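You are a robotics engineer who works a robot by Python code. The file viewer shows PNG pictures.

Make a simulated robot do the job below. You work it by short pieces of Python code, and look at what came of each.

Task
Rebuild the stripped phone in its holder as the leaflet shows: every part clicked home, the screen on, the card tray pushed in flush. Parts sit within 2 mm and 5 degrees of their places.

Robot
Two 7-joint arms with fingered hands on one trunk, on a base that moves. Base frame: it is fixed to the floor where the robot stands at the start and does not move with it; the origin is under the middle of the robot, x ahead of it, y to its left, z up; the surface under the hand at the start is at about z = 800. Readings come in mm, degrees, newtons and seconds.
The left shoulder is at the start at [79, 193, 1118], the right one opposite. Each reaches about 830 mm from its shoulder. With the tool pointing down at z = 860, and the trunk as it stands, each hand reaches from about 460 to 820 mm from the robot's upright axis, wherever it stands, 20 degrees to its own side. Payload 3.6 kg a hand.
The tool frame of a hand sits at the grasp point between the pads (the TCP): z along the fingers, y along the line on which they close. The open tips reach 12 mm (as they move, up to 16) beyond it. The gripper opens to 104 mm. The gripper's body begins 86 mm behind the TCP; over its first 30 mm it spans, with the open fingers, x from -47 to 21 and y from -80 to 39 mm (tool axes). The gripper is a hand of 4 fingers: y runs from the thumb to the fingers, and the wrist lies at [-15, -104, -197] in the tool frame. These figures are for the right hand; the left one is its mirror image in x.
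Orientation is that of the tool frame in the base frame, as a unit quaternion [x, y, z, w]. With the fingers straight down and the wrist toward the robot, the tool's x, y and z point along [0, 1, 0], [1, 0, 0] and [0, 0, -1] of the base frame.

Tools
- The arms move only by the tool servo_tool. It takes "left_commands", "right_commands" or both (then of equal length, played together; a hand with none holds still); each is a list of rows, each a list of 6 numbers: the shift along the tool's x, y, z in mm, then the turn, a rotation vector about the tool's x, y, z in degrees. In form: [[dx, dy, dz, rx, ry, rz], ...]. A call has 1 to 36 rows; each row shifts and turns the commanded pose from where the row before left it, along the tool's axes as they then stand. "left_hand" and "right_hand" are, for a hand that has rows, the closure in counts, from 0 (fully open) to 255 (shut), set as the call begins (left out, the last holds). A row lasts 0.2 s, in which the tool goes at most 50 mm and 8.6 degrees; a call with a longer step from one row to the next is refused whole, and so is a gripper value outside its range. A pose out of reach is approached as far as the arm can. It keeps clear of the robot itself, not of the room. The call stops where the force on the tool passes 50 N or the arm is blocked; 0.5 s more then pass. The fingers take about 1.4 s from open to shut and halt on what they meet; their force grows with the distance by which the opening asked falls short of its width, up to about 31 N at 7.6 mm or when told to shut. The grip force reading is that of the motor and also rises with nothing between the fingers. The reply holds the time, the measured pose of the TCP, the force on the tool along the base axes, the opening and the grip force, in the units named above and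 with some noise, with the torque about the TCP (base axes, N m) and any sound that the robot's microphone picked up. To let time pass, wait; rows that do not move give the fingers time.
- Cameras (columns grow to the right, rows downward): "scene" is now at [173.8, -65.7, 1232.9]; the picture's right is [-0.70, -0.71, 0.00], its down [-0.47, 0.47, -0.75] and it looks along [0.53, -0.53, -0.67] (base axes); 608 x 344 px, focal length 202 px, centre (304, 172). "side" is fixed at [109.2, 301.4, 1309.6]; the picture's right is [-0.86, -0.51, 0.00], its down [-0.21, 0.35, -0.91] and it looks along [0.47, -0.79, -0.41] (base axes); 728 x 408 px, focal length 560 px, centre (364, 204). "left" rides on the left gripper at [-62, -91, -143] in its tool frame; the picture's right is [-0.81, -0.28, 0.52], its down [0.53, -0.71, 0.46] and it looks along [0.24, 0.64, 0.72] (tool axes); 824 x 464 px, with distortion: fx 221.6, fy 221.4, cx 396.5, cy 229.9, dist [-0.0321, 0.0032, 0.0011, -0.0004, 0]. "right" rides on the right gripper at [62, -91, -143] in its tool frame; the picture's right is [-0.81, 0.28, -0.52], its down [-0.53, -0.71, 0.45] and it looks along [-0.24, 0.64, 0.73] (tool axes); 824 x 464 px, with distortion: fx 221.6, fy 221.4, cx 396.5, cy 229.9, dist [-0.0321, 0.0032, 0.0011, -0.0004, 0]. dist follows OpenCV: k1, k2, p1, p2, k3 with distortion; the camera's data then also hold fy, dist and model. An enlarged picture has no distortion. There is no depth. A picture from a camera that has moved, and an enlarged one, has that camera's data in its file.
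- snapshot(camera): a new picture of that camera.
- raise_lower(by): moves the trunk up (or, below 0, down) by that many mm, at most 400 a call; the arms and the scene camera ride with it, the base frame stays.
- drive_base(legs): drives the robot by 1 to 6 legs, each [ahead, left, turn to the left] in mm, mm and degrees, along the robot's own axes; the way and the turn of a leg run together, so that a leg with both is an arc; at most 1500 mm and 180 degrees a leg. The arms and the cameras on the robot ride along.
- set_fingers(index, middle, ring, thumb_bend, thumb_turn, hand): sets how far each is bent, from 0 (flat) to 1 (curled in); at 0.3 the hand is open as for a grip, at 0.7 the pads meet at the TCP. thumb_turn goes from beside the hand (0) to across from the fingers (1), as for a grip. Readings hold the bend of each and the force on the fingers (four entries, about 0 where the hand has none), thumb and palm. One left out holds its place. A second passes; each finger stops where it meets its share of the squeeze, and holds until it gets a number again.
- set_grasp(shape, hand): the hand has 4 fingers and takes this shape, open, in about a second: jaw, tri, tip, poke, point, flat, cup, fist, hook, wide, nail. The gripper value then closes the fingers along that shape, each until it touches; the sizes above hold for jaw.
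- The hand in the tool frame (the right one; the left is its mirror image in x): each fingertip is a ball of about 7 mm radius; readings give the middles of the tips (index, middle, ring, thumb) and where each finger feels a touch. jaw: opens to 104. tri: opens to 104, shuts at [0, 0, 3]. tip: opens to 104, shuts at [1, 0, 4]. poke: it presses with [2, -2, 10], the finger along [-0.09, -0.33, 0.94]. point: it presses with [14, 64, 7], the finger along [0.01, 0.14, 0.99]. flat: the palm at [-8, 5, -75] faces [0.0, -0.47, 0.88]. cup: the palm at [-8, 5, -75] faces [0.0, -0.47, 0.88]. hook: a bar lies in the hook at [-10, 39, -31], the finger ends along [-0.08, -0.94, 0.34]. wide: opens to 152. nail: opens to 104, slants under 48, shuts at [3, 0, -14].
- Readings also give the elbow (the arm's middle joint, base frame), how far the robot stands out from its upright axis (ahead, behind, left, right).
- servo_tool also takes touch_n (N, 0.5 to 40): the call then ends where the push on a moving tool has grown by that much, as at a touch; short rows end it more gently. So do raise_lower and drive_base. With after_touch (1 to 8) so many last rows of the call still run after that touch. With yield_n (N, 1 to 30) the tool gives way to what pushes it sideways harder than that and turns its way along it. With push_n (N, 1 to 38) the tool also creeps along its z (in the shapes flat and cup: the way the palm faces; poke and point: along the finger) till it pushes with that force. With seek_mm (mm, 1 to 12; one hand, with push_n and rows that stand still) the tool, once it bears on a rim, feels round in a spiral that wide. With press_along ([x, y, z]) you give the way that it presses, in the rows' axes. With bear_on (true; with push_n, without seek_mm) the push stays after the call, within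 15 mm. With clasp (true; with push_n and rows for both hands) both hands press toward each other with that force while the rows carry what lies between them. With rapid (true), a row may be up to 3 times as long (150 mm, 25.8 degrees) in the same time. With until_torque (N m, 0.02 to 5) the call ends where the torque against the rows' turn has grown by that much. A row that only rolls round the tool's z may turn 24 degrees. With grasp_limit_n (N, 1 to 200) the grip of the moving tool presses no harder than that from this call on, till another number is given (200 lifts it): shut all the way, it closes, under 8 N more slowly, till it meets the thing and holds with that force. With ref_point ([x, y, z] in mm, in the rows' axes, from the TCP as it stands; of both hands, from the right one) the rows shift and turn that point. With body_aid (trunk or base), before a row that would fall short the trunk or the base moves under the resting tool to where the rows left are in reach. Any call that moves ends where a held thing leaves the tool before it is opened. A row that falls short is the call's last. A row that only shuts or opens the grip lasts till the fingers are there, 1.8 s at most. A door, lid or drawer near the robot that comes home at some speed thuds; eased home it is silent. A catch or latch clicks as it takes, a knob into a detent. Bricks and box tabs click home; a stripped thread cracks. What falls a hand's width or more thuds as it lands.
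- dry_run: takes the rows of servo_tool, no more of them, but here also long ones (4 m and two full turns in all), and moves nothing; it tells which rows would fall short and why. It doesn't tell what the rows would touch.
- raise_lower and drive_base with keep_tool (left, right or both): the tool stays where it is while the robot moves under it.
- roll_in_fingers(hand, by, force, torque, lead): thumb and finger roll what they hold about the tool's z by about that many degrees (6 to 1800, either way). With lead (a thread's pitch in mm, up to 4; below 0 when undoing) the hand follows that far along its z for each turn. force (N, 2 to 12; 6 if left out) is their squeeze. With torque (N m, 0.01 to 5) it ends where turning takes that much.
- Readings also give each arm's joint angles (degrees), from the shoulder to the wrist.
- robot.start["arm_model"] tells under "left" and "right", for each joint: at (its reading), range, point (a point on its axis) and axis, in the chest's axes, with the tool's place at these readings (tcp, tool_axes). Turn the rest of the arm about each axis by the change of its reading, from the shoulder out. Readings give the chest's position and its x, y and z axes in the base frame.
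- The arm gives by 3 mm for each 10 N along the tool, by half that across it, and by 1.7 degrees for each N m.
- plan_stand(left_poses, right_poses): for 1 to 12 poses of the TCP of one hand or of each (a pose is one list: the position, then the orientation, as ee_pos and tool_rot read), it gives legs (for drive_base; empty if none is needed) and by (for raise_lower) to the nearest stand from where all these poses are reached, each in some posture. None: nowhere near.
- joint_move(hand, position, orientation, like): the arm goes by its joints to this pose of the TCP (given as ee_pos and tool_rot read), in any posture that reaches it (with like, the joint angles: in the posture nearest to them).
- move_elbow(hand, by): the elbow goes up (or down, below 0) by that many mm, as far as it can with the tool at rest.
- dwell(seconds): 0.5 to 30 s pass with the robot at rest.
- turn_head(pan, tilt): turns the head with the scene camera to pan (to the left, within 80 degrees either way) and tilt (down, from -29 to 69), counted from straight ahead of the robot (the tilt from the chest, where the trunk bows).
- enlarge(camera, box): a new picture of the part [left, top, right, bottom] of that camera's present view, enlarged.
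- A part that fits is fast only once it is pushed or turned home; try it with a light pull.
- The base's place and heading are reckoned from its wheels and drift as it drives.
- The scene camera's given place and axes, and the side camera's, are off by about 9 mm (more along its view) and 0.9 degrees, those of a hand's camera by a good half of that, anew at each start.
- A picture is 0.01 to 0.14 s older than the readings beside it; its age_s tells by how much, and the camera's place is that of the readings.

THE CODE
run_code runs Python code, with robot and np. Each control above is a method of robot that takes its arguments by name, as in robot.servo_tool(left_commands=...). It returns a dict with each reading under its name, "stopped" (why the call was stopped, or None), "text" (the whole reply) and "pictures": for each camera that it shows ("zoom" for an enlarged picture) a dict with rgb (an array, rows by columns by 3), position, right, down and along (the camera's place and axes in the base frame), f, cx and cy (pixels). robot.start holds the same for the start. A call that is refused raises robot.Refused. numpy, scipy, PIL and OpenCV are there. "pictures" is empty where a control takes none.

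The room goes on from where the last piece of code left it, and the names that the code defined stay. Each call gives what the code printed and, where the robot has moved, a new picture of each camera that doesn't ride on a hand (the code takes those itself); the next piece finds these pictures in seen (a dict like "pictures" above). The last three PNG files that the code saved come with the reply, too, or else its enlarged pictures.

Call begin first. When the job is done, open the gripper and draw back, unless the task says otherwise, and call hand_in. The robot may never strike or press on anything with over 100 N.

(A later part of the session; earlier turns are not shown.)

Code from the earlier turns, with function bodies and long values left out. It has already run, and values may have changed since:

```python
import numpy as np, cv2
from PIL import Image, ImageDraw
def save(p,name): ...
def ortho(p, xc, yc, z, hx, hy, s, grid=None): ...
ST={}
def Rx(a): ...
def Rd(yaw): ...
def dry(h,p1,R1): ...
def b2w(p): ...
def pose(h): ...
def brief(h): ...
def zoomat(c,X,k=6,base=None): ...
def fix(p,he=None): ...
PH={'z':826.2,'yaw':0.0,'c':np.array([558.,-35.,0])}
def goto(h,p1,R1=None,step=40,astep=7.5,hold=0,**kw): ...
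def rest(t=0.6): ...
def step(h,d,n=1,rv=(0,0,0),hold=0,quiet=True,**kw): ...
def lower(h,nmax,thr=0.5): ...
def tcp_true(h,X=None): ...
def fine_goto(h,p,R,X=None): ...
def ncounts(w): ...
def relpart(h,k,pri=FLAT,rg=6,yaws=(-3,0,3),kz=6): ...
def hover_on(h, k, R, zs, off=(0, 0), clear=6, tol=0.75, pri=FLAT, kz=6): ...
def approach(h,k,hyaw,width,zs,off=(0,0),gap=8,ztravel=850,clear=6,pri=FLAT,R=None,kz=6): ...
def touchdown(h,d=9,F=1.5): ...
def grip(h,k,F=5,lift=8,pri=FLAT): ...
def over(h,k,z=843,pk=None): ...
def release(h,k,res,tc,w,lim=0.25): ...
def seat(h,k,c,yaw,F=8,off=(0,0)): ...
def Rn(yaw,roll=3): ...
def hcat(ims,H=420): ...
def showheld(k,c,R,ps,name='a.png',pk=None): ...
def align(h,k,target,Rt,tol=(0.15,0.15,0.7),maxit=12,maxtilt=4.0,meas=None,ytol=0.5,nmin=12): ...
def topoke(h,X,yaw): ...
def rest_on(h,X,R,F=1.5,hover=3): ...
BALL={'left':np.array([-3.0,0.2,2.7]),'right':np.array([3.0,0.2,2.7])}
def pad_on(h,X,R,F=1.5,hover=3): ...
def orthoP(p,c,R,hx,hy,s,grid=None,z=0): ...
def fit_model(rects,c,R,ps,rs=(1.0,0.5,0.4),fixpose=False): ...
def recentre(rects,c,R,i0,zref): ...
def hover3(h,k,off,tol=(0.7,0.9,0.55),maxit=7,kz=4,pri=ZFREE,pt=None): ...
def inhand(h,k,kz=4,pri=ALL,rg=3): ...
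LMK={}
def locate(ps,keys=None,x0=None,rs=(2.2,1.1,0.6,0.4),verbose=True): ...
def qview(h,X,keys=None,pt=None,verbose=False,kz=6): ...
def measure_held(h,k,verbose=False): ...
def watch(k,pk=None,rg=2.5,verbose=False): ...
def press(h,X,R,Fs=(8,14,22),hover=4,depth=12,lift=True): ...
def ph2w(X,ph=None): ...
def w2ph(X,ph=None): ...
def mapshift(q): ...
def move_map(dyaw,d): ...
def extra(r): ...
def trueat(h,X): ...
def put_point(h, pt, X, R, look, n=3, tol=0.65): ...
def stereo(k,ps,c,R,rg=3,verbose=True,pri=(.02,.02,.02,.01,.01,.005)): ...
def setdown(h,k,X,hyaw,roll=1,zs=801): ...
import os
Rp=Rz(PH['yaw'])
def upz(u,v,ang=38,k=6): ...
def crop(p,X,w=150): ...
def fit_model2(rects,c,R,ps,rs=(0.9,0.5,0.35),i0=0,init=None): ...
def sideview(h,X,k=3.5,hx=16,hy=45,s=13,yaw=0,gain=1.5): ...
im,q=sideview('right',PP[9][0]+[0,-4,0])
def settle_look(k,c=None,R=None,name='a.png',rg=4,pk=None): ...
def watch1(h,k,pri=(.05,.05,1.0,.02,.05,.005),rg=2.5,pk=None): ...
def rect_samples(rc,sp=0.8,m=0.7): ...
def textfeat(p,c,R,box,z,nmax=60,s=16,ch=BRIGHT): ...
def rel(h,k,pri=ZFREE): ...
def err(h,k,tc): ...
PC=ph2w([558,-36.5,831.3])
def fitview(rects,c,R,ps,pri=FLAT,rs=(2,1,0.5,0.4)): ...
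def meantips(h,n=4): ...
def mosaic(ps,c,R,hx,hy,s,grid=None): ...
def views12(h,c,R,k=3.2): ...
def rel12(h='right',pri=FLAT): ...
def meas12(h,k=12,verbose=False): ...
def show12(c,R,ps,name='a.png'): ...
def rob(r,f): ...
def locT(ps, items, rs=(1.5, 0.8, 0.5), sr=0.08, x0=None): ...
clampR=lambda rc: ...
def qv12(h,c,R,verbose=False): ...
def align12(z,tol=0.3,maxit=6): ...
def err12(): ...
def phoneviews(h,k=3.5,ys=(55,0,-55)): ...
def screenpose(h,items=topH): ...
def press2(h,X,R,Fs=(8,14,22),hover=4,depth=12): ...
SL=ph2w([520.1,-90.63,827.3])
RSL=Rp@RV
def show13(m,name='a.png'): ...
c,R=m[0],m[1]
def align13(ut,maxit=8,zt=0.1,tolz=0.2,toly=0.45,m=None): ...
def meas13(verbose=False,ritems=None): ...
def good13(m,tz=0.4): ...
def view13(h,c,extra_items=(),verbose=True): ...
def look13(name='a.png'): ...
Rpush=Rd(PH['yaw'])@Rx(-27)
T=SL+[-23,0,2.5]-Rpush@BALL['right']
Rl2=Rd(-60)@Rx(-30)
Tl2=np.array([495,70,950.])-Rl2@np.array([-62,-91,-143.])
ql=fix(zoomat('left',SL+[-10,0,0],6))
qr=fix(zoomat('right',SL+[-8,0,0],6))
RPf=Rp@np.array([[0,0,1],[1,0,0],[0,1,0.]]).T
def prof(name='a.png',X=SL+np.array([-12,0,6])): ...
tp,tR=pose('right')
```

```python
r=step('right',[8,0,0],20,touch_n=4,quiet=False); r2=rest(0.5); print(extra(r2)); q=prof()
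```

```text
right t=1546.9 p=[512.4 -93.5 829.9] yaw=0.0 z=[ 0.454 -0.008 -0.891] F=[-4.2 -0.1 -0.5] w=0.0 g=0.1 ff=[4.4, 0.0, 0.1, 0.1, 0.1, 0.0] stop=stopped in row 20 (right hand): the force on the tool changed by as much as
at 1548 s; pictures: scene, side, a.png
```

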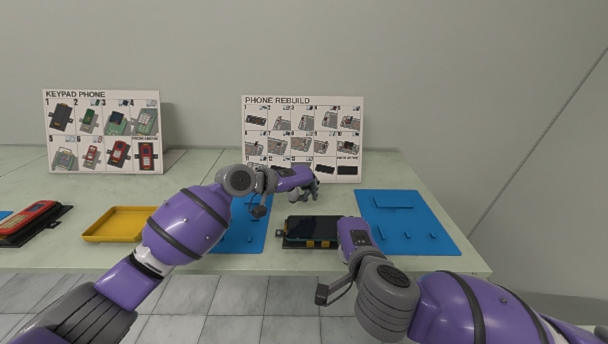

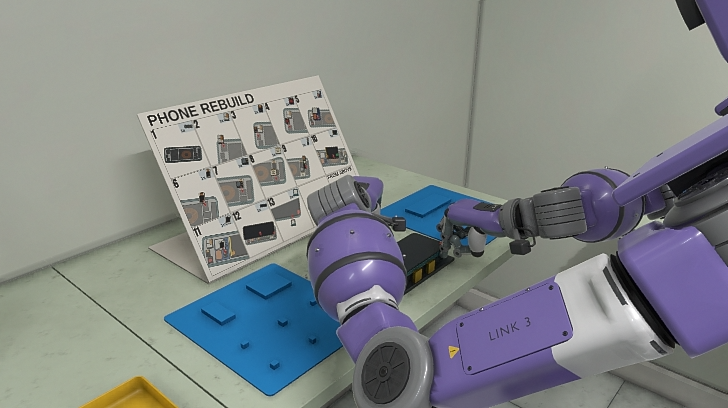

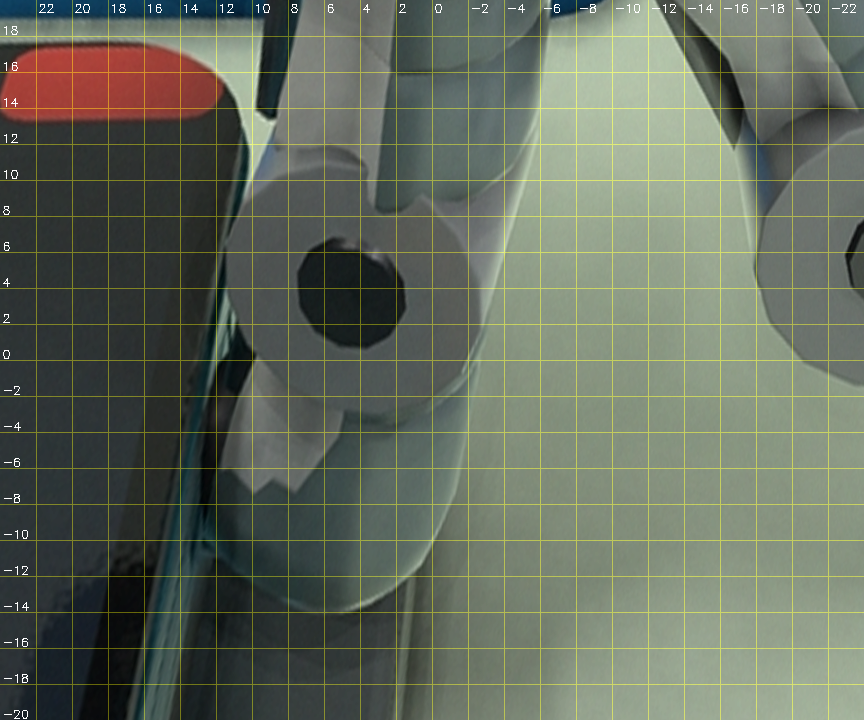

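```python
print(r['text'][-400:]); print(r.get('right_touch'))
step('right',[-12,12,0],4) if False else step('right',[-10,0,0],4); step('right',[0,-22,4],3); rest()
ql=fix(zoomat('left',SL,6)); qr=fix(zoomat('right',SL,6))
save(np.clip(np.hstack([orthoP(ql,SL,RPf,9,6,34),orthoP(qr,SL,RSL,9,13,34)]).astype(float)*1.7,0,255),'a.png'); print(qr['position']-SL)
```

```text
.5]
stands out: [662.0, 273.0, 369.0, 452.0]
chest position: [-1.4, -349.0, 1127.4]
chest axes: [[0.8377, -0.155, -0.5237], [0.182, 0.9833, 0.0], [0.5149, -0.0953, 0.8519]]
head pan, tilt: [0.0, 34.9]
stops so far: 1, the hardest at 50 N
stopped in row 20 (right hand): the force on the tool changed by as much as was asked; the commanded pose now lies on the row's line, as far along as the tool got
[[6.0, 6.2, 3.7], None, None, None]
[-151.068   44.055   92.923]
at 1551 s; pictures: scene, side, a.png
```

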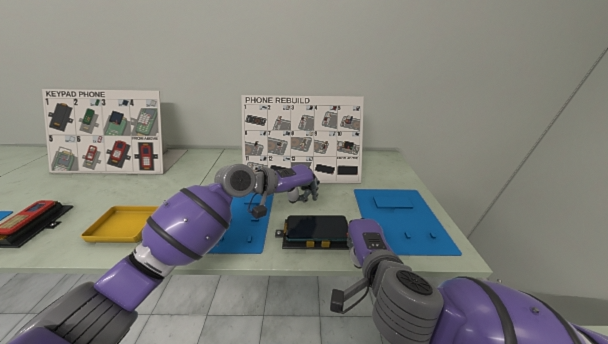

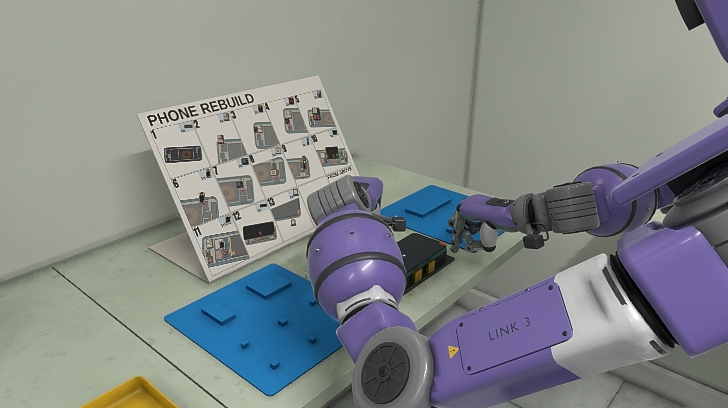

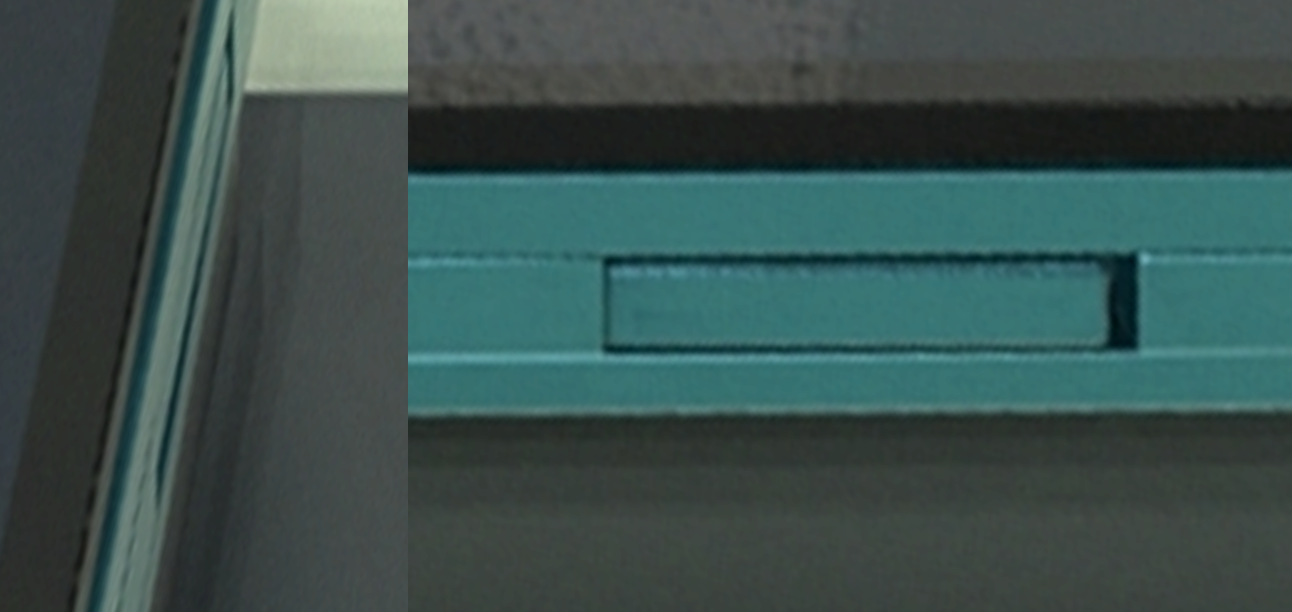

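```python
Rpush=Rd(PH['yaw'])@Rx(-42)
T=SL+[-14,0,2.0]-Rpush@BALL['right']
goto('right',T+[-4,0,0],Rpush,quiet=True,step=8,astep=5); goto('right',T,Rpush,quiet=True,step=2,touch_n=3); rest()
tp,tR=pose('right'); print(tp+tR@BALL['right']-SL,brief('right'))
q=prof(X=SL+np.array([-6,0,0]))
```

```text
[-13.992   0.567   2.617] right t=1553.5 p=[503.6 -92.1 831.8] yaw=-0.6 z=[ 0.67  -0.002 -0.742] F=[0.2 0.9 0.4] w=0.0 g=0.1 ff=[0.0, 0.0, 0.1, 0.1, 0.1, 0.0] stop=None
at 1553 s; pictures: scene, side, a.png
```

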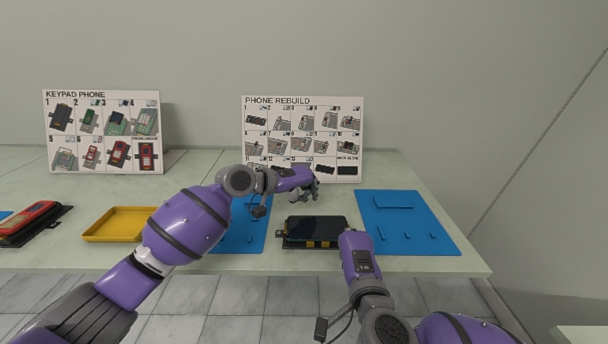

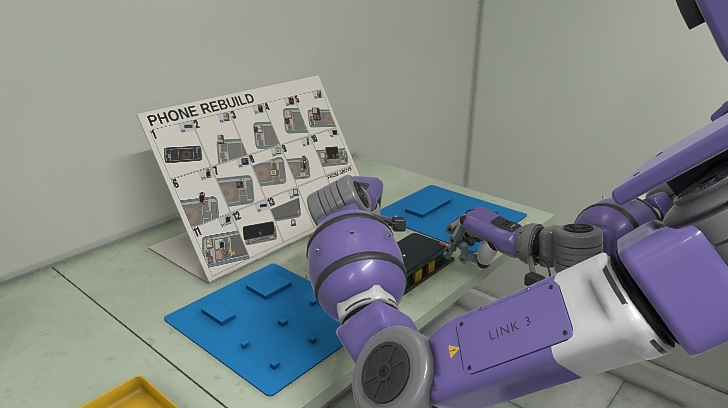

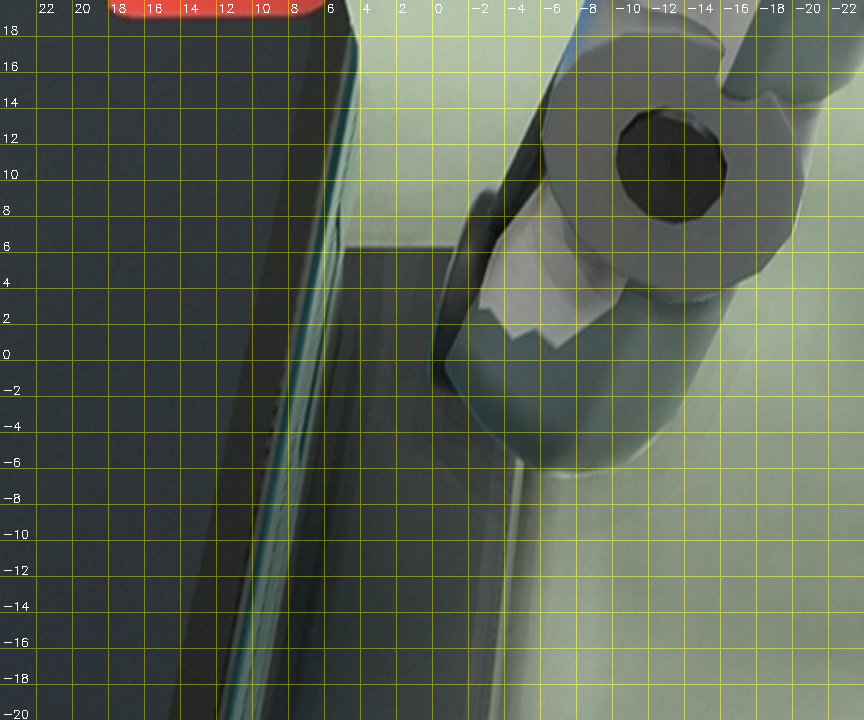

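```python
r=step('right',[12,0,0],26,touch_n=8,quiet=False); print(r.get('right_touch')); r2=rest(0.5); print(extra(r2),'heard' in r['text']); q=prof(X=SL+np.array([-6,0,0]))
```

```text
right t=1558.9 p=[512.8 -92.4 830.1] yaw=-0.4 z=[ 0.668 -0.002 -0.744] F=[-4.6 -0.9 -0.1] w=0.0 g=0.1 ff=[4.9, 0.1, 0.1, 0.0, 0.0, 0.0] stop=None 
[[6.3, 0.7, 8.8], None, None, None]
 False
at 1559 s; pictures: scene, side, a.png
```

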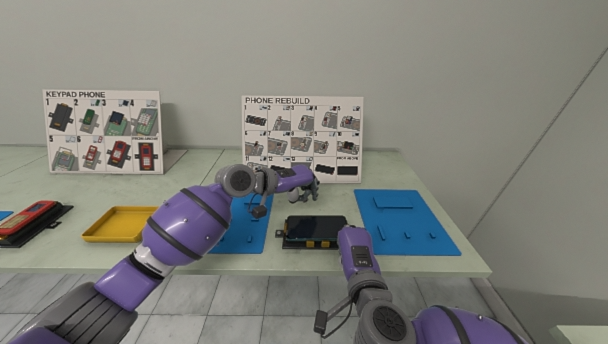

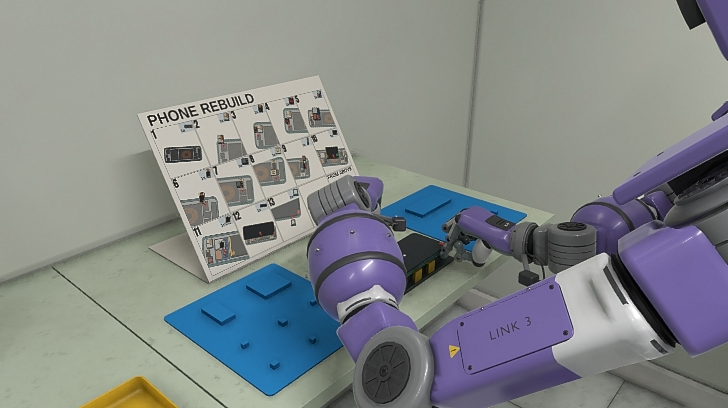

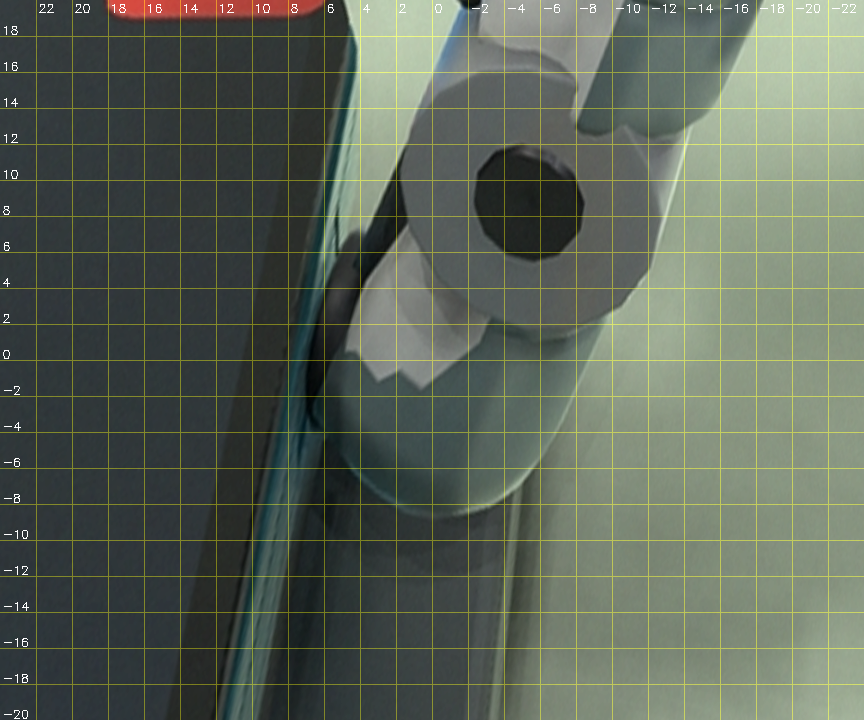

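```python
step('right',[-6,0,0],3); step('right',[0,0,1.5],1); rest(0.5)
q=prof('b.png',X=SL+np.array([-6,0,0])); ia=np.array(Image.open('b.png'))
r=step('right',[11,0,0],22,touch_n=8,quiet=False); print(r.get('right_touch')); r2=rest(0.5); print(extra(r2),'heard' in r['text']); q=prof(X=SL+np.array([-6,0,0]))
save(np.hstack([ia[100:620,100:760],np.array(Image.open('a.png'))[100:620,100:760]]),'a.png'); os.remove('b.png')
```

```text
right t=1565.7 p=[510.3 -93.1 832. ] yaw=-0.4 z=[ 0.665 -0.    -0.747] F=[-8.2  0.2 -0.2] w=0.0 g=0.0 ff=[7.9, 0.0, 0.0, 0.0, 0.0, 0.0] stop=stopped in row 18 (right hand): the force on the tool changed by as much as 
[[4.7, 2.8, 10.5], None, None, None]
 False
at 1567 s; pictures: scene, side, a.png
```

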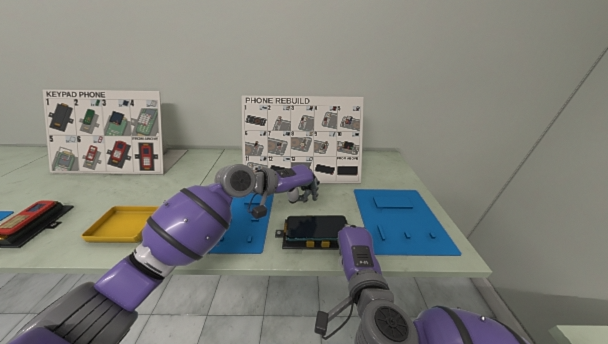

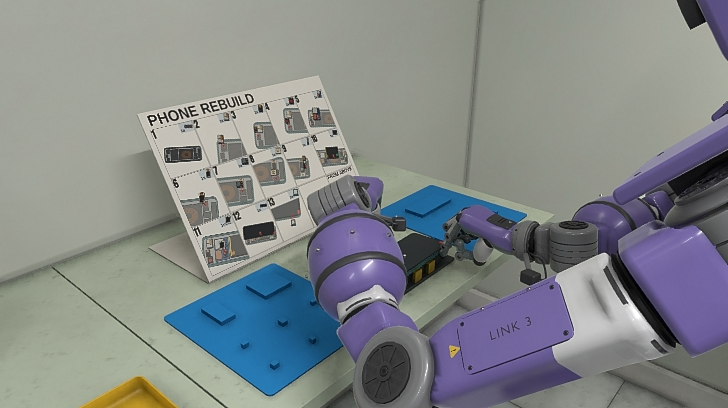

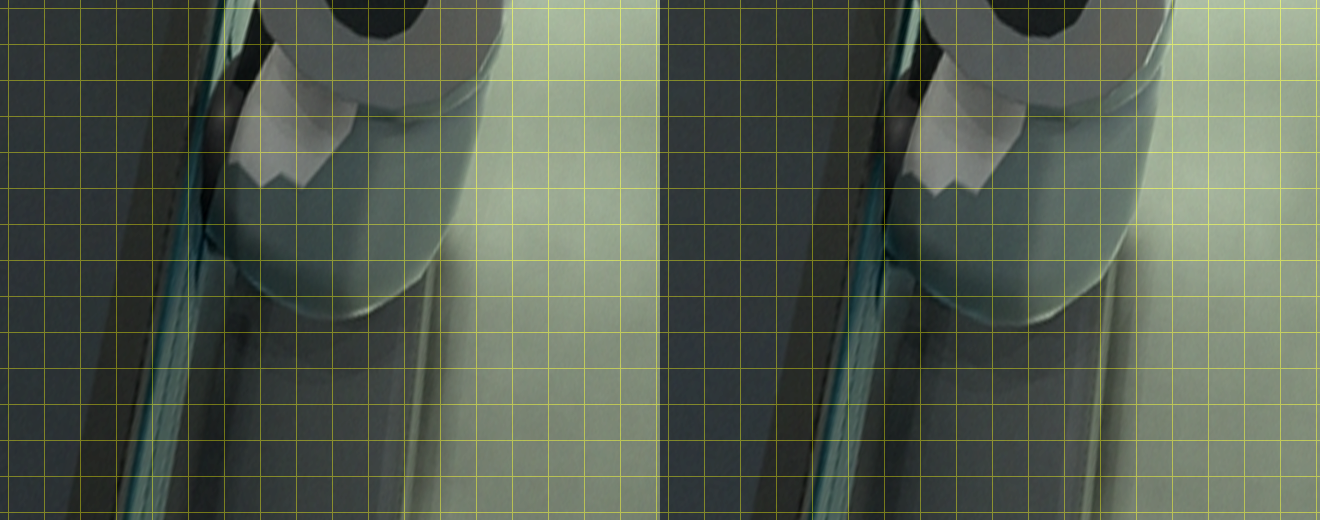

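```python
r=step('right',[-10,0,0],4)
print(pose('right'))
r=step('right',[-12,-12,6],4)
print(pose('right'))
ql=fix(zoomat('left',SL,6)); qr=fix(zoomat('right',SL,6))
from PIL import Image
Image.fromarray(ql['rgb']).save('ql.png'); Image.fromarray(qr['rgb']).save('qr.png')
```

```text
(array([504.612, -91.982, 832.3  ]), array([[ 0.003,  0.742,  0.67 ],
       [ 1.   , -0.003, -0.   ],
       [ 0.002,  0.67 , -0.742]]))
(array([ 490.568, -104.552,  838.9  ]), array([[ 0.003,  0.742,  0.67 ],
       [ 1.   , -0.003, -0.   ],
       [ 0.002,  0.67 , -0.742]]))
at 1569 s; pictures: scene, side, ql.png, qr.png
```

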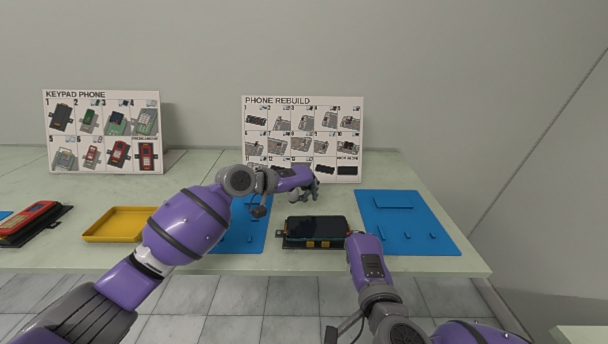

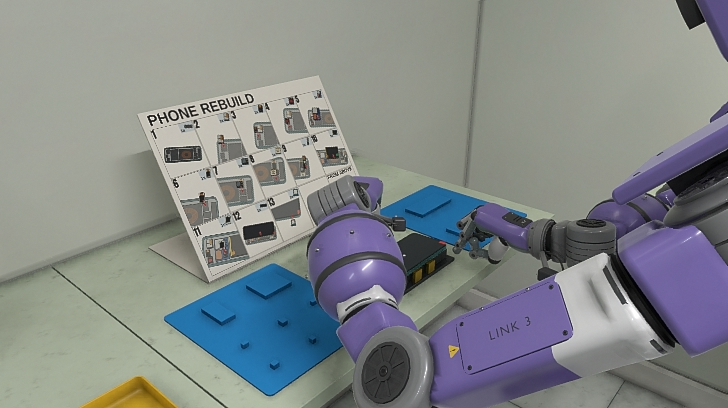

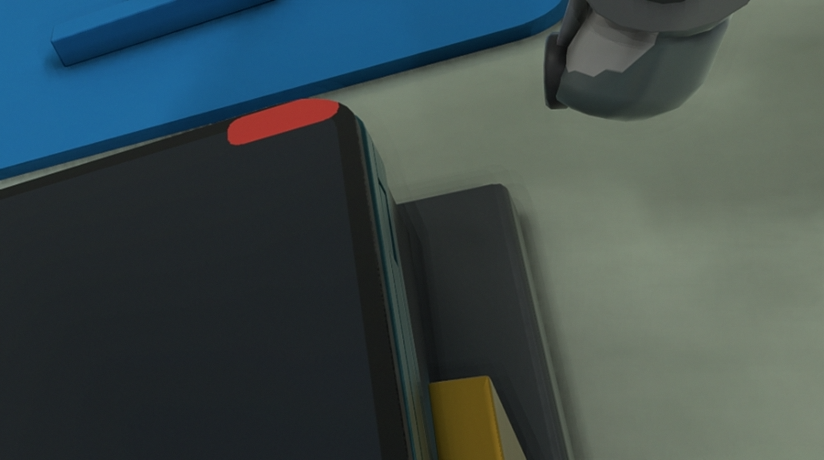

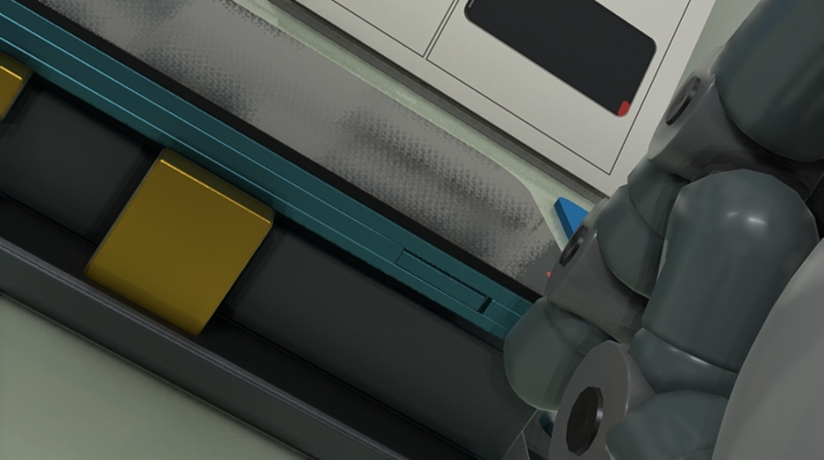

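```python
import inspect
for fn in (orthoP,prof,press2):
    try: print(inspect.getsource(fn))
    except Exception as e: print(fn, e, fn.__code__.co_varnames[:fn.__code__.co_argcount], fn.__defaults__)
a=orthoP(ql,SL,RPf,9,6,34); b=orthoP(qr,SL,RSL,9,13,34)
print(type(a), getattr(a,'shape',None), getattr(b,'shape',None))
Image.fromarray(a).save('a.png'); Image.fromarray(b).save('b.png')
```

```text
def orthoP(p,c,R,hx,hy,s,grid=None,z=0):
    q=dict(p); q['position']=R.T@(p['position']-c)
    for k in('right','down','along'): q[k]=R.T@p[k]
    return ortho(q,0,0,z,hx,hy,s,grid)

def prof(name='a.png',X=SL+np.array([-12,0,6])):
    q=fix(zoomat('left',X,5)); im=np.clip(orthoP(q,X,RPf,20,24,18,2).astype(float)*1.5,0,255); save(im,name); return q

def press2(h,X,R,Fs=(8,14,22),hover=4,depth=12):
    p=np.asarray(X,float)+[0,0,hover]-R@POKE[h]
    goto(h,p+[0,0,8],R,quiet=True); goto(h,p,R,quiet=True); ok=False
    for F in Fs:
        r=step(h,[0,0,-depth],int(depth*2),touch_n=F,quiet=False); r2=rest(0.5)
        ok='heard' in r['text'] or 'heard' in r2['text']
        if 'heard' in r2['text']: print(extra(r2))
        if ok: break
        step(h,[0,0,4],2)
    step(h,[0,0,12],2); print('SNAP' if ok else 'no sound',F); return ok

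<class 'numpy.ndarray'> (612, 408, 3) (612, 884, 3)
at 1569 s; pictures: a.png, b.png
```

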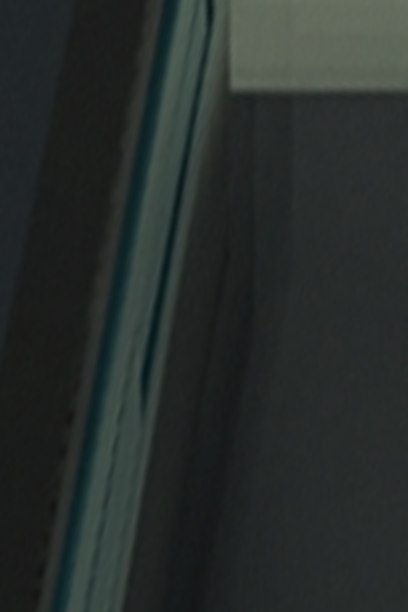

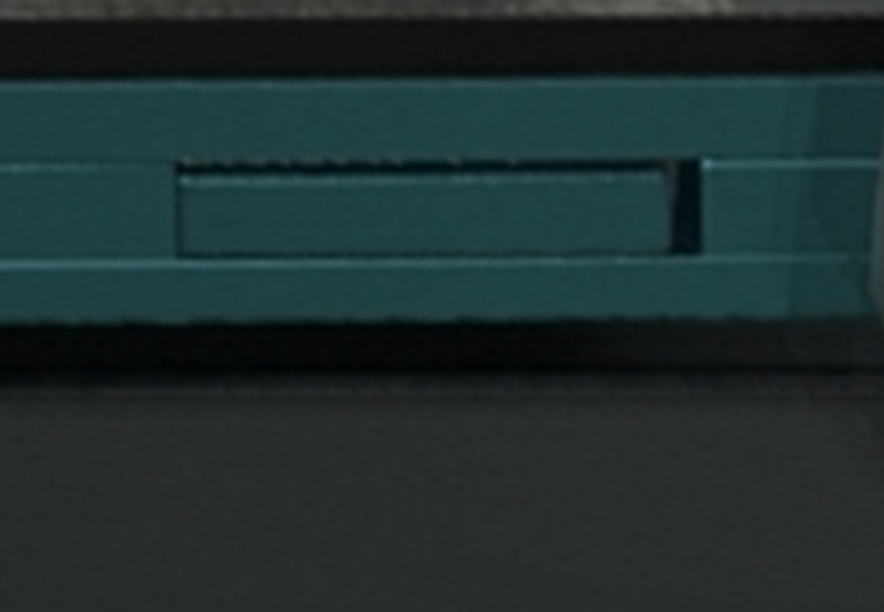

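```python
print(RSL, RSL.T@(ql['position']-SL), RSL.T@(qr['position']-SL))
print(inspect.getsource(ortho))
for z in (0,):
    c=orthoP(ql,SL,RSL,14,22,20,z=z)
Image.fromarray(np.clip(c.astype(float)*2,0,255).astype(np.uint8)).save('a.png')
im=Image.fromarray(ql['rgb']).crop((340,150,440,290)).resize((600,840),Image.BICUBIC)
Image.fromarray(np.clip(np.array(im).astype(float)*2,0,255).astype(np.uint8)).save('b.png')
```

```text
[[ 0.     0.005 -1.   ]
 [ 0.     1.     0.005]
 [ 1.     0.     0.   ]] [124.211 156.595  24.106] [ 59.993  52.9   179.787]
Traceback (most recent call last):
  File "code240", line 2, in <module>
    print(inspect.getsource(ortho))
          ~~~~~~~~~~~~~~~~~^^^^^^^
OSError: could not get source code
at 1569 s; pictures: none, as the robot has not moved
```

```python
c=orthoP(ql,SL,RSL,14,22,20)
Image.fromarray(np.clip(c.astype(float)*2,0,255).astype(np.uint8)).save('a.png')
im=Image.fromarray(ql['rgb']).crop((340,150,440,290)).resize((600,840),Image.BICUBIC)
Image.fromarray(np.clip(np.array(im).astype(float)*2,0,255).astype(np.uint8)).save('b.png')
```

```text
at 1569 s; pictures: a.png, b.png
```

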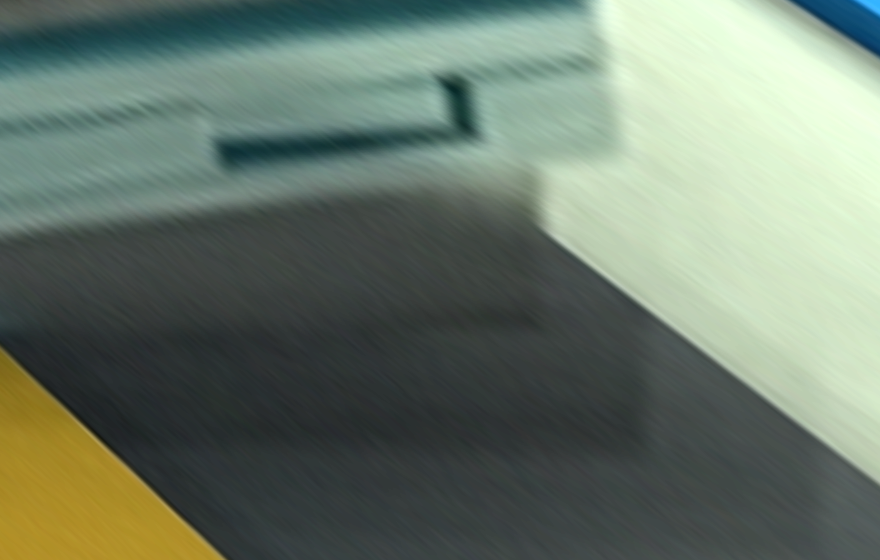

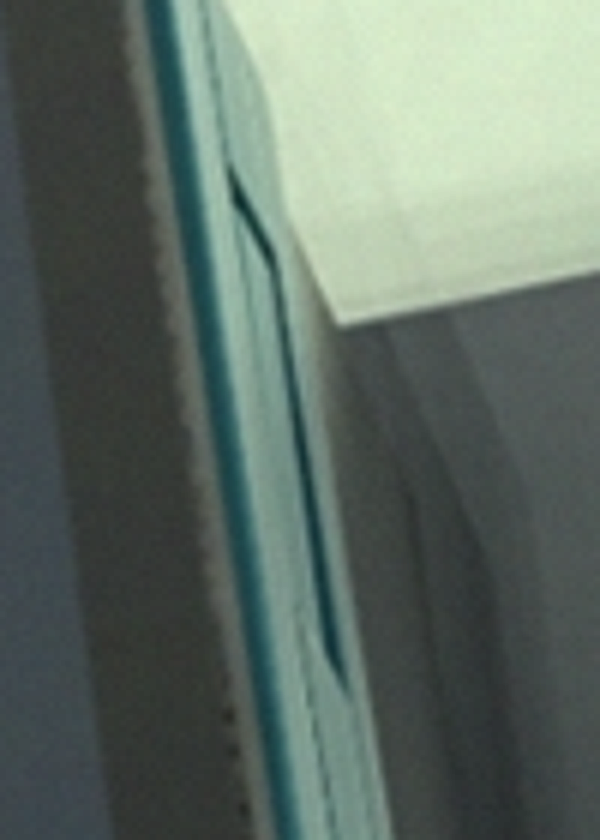

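```python
r=step('right',[12,12,-6],4); print(pose('right')[0])
r=step('right',[4,0,0],4); print(pose('right')[0])
r=step('right',[11,0,0],22,touch_n=12,quiet=False); print(r['text'])
r2=rest(0.6); print(r2['text'])
q=prof(X=SL+np.array([-6,0,0]))
r=step('right',[-12,0,0],6); print(pose('right')[0], extra(r))
```

```text
[503.971 -92.914 832.1  ]
[507.431 -92.375 833.3  ]
right t=1576.5 p=[510.3 -91.2 832.7] yaw=0.2 z=[ 0.665  0.005 -0.747] F=[-11.4  -0.8  -0.6] w=0.0 g=0.1 ff=[10.7, 0.0, 0.1, 0.0, 0.0, 0.0] stop=stopped in row 22 (right hand): the force on the tool changed by as much as 
time: 1576.5
left_ee_pos: [544.2, -479.6, 872.2]
left_tool_rot: [0.952, 0.165, 0.042, 0.255]
left_wrist_force: [-0.4, -0.1, -0.5]
left_wrist_torque: [0.0, -0.02, -0.01]
left_width: 0.0
left_grasp_force: 0.0
left_shape: poke
left_bend: [0.71, 0.93, 0.95, 1.0, 1.0]
left_finger forces: [0.0, 0.0, 0.1, 0.1, 0.0, 0.0]
left_fingertips: [[-1.2, 1.1, 3.4], [9.8, -3.2, -47.2], [25.2, -7.3, -54.9], [-6.0, -3.0, -41.1]]
left_joint angles: [75.7, 22.0, -39.7, 85.4, 73.8, -47.3, -31.3]
left_elbow: [288.5, -107.3, 921.7]
right_ee_pos: [421.4, -519.6, 832.7]
right_tool_rot: [0.717, 0.599, 0.229, 0.272]
right_wrist_force: [-11.4, 1.3, -0.6]
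right_wrist_torque: [-0.01, 0.08, 0.03]
right_width: 0.0
right_grasp_force: 0.1
right_shape: poke
right_bend: [0.71, 0.93, 0.95, 1.0, 1.0]
right_finger forces: [10.7, 0.0, 0.1, 0.0, 0.0, 0.0]
right_fingertips: [[1.7, -1.0, 3.3], [-9.4, -4.0, -47.0], [-25.0, -6.7, -54.8], [5.5, -4.1, -40.8]]
right_touch: [[5.5, 2.3, 11.2], -, -, -]
right_joint angles: [63.9, 43.0, -73.9, 128.0, -35.0, -78.0, 84.0]
right_elbow: [81.8, -754.2, 913.7]
right joints allow a turn about the tool's z of: [120.0, -120.0]
trunk travel left (down, up): [-351.0, 185.0]
robot x, y, heading: [-63.8, -337.1, -10.5]
stands out: [662.0, 274.0, 369.0, 454.0]
chest position: [-2.1, -349.9, 1127.8]
chest axes: [[0.8385, -0.1551, -0.5224], [0.1819, 0.9833, 0.0001], [0.5137, -0.0951, 0.8527]]
head pan, tilt: [0.0, 34.9]
stops so far: 1, the hardest at 50 N
stopped in row 22 (right hand): the force on the tool changed by as much as was asked; the commanded pose now lies on the row's line, as far along as the tool got
time: 1577.1
left_ee_pos: [544.2, -479.6, 872.3]
left_tool_rot: [0.952, 0.165, 0.042, 0.255]
left_wrist_force: [0.1, -0.2, 0.3]
left_mean force: [0.06, -0.13, 0.1]
left_wrist_torque: [-0.04, 0.0, 0.01]
left_width: 0.0
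left_grasp_force: 0.0
left_shape: poke
left_bend: [0.71, 0.93, 0.95, 1.0, 1.0]
left_finger forces: [0.0, 0.1, 0.0, 0.0, 0.0, 0.1]
left_fingertips: [[-1.2, 1.1, 3.4], [9.8, -3.2, -47.2], [25.2, -7.3, -54.9], [-6.0, -3.0, -41.1]]
left_joint angles: [75.7, 22.0, -39.7, 85.4, 73.8, -47.3, -31.3]
left_elbow: [288.5, -107.3, 921.7]
right_ee_pos: [421.2, -519.5, 832.7]
right_tool_rot: [0.717, 0.599, 0.229, 0.272]
right_wrist_force: [-11.5, 1.7, 0.0]
right_mean force: [-10.86, 1.64, 0.07]
right_wrist_torque: [0.0, 0.03, 0.08]
right_width: 0.0
right_grasp_force: 0.1
right_shape: poke
right_bend: [0.71, 0.93, 0.95, 1.0, 1.0]
right_finger forces: [11.3, 0.1, 0.1, 0.0, 0.0, 0.0]
right_fingertips: [[2.3, 0.2, 2.9], [-9.4, -4.0, -47.0], [-25.0, -6.7, -54.8], [5.5, -4.1, -40.8]]
right_touch: [[5.1, 2.0, 11.4], -, -, -]
right_joint angles: [63.9, 43.0, -73.9, 128.1, -35.0, -78.0, 84.0]
right_elbow: [80.7, -755.9, 912.6]
trunk travel left (down, up): [-351.0, 185.0]
robot x, y, heading: [-63.8, -337.1, -10.5]
stands out: [662.0, 274.0, 369.0, 454.0]
chest position: [-2.1, -349.9, 1127.9]
chest axes: [[0.8385, -0.1552, -0.5224], [0.182, 0.9833, 0.0001], [0.5137, -0.0951, 0.8527]]
head pan, tilt: [0.0, 34.9]
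stops so far: 1, the hardest at 50 N
[500.967 -93.166 832.4  ]
at 1579 s; pictures: scene, side, a.png
```

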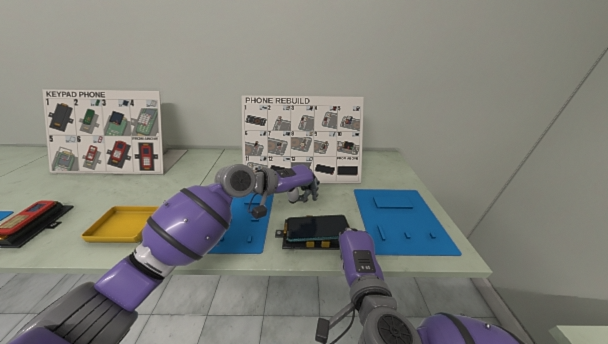

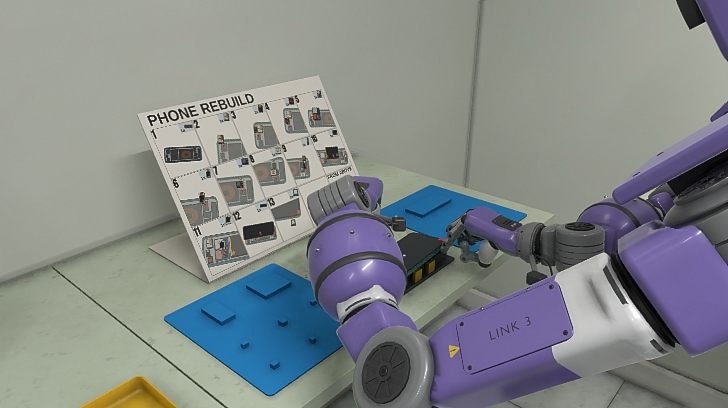

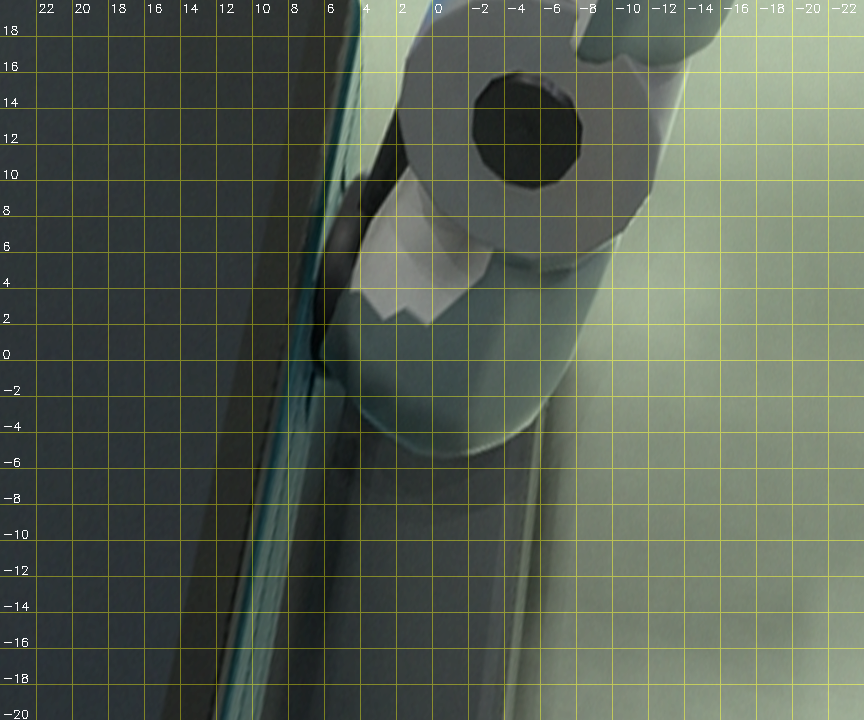

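```python
r=step('right',[-12,-14,6],4)
ql=fix(zoomat('left',SL,6)); qr=fix(zoomat('right',SL,6))
c=orthoP(ql,SL,RSL,14,22,20); b=orthoP(qr,SL,RSL,9,13,34)
Image.fromarray(np.clip(c.astype(float)*2,0,255).astype(np.uint8)).save('a.png'); Image.fromarray(b).save('b.png')
```

```text
at 1580 s; pictures: scene, side, a.png, b.png
```

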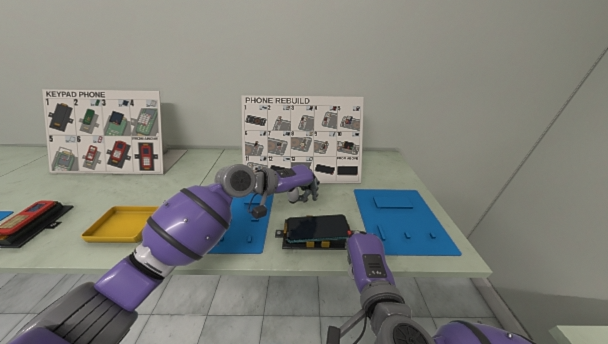

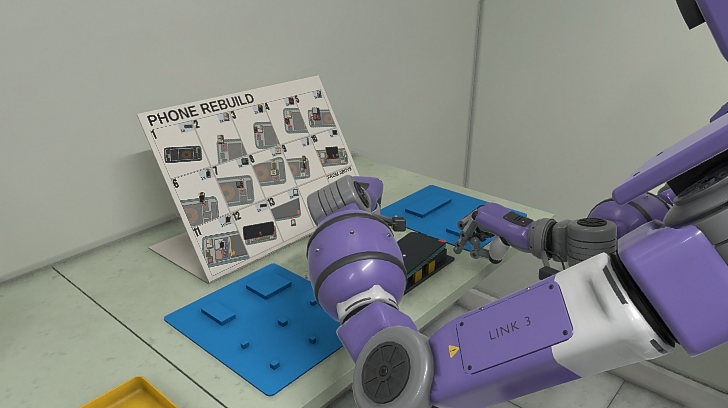

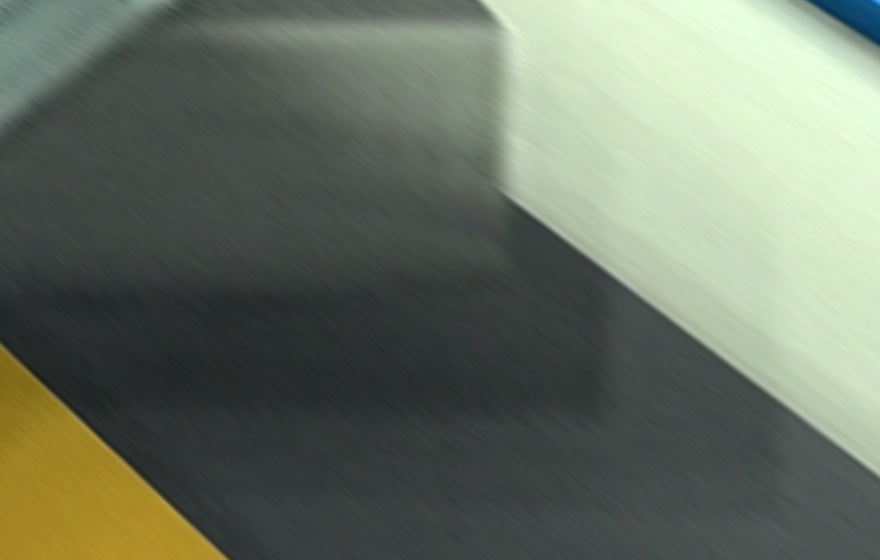

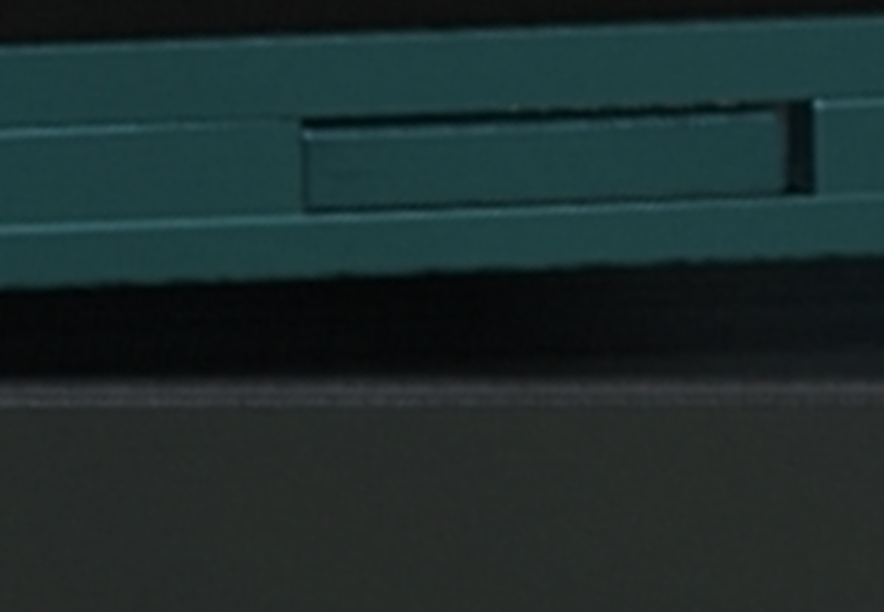

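```python
Image.fromarray(ql['rgb']).save('ql.png'); Image.fromarray(qr['rgb']).save('qr.png')
qw=fix(zoomat('left',PC,1.8)); Image.fromarray(qw['rgb']).save('qw.png')
```

```text
at 1580 s; pictures: ql.png, qr.png, qw.png
```

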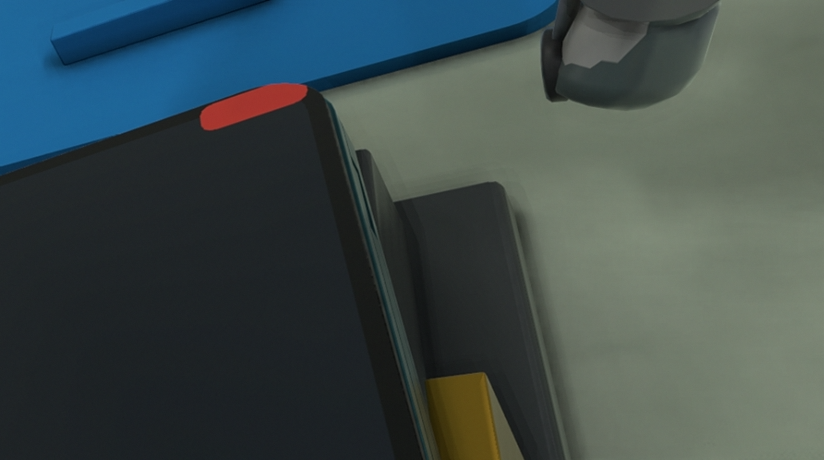

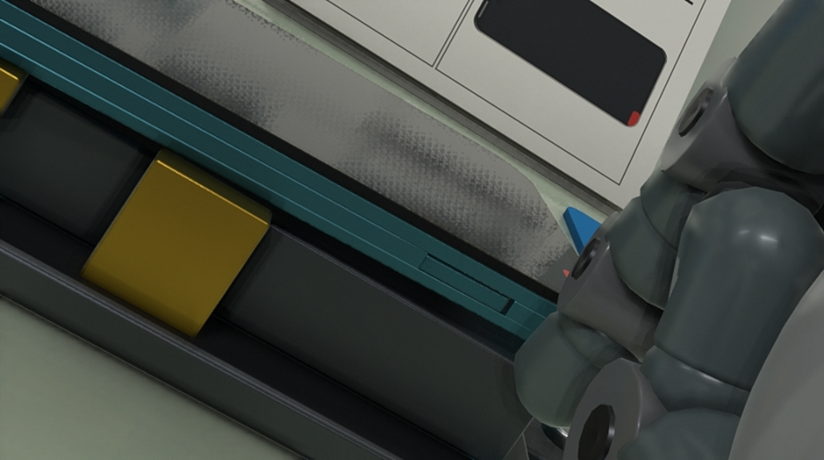

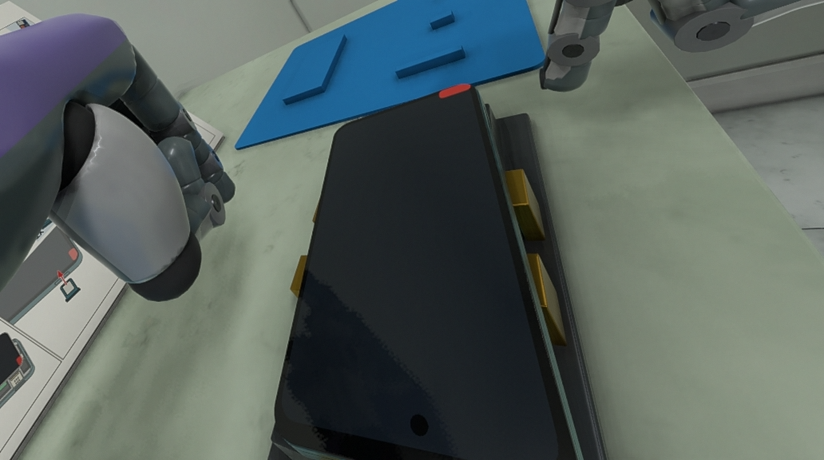

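```python
qa=fix(zoomat('right',PC+[-38,20,-6],2.2)); Image.fromarray(qa['rgb']).save('qa.png')
qb=fix(zoomat('right',PC+[-38,45,-6],4.5)); Image.fromarray(qb['rgb']).save('qb.png')
s=robot.enlarge(camera='scene',box=[265,195,365,255]); Image.fromarray(s['pictures']['zoom']['rgb']).save('qs.png')
print(LMK.keys()); print(PH)
```

```text
dict_keys(['H'])
{'z': 826.9634188680845, 'yaw': np.float64(-0.27488845655243993), 'c': array([558., -35.,   0.]), 't': array([0.166, 0.005, 0.   ])}
at 1580 s; pictures: qa.png, qb.png, qs.png
```

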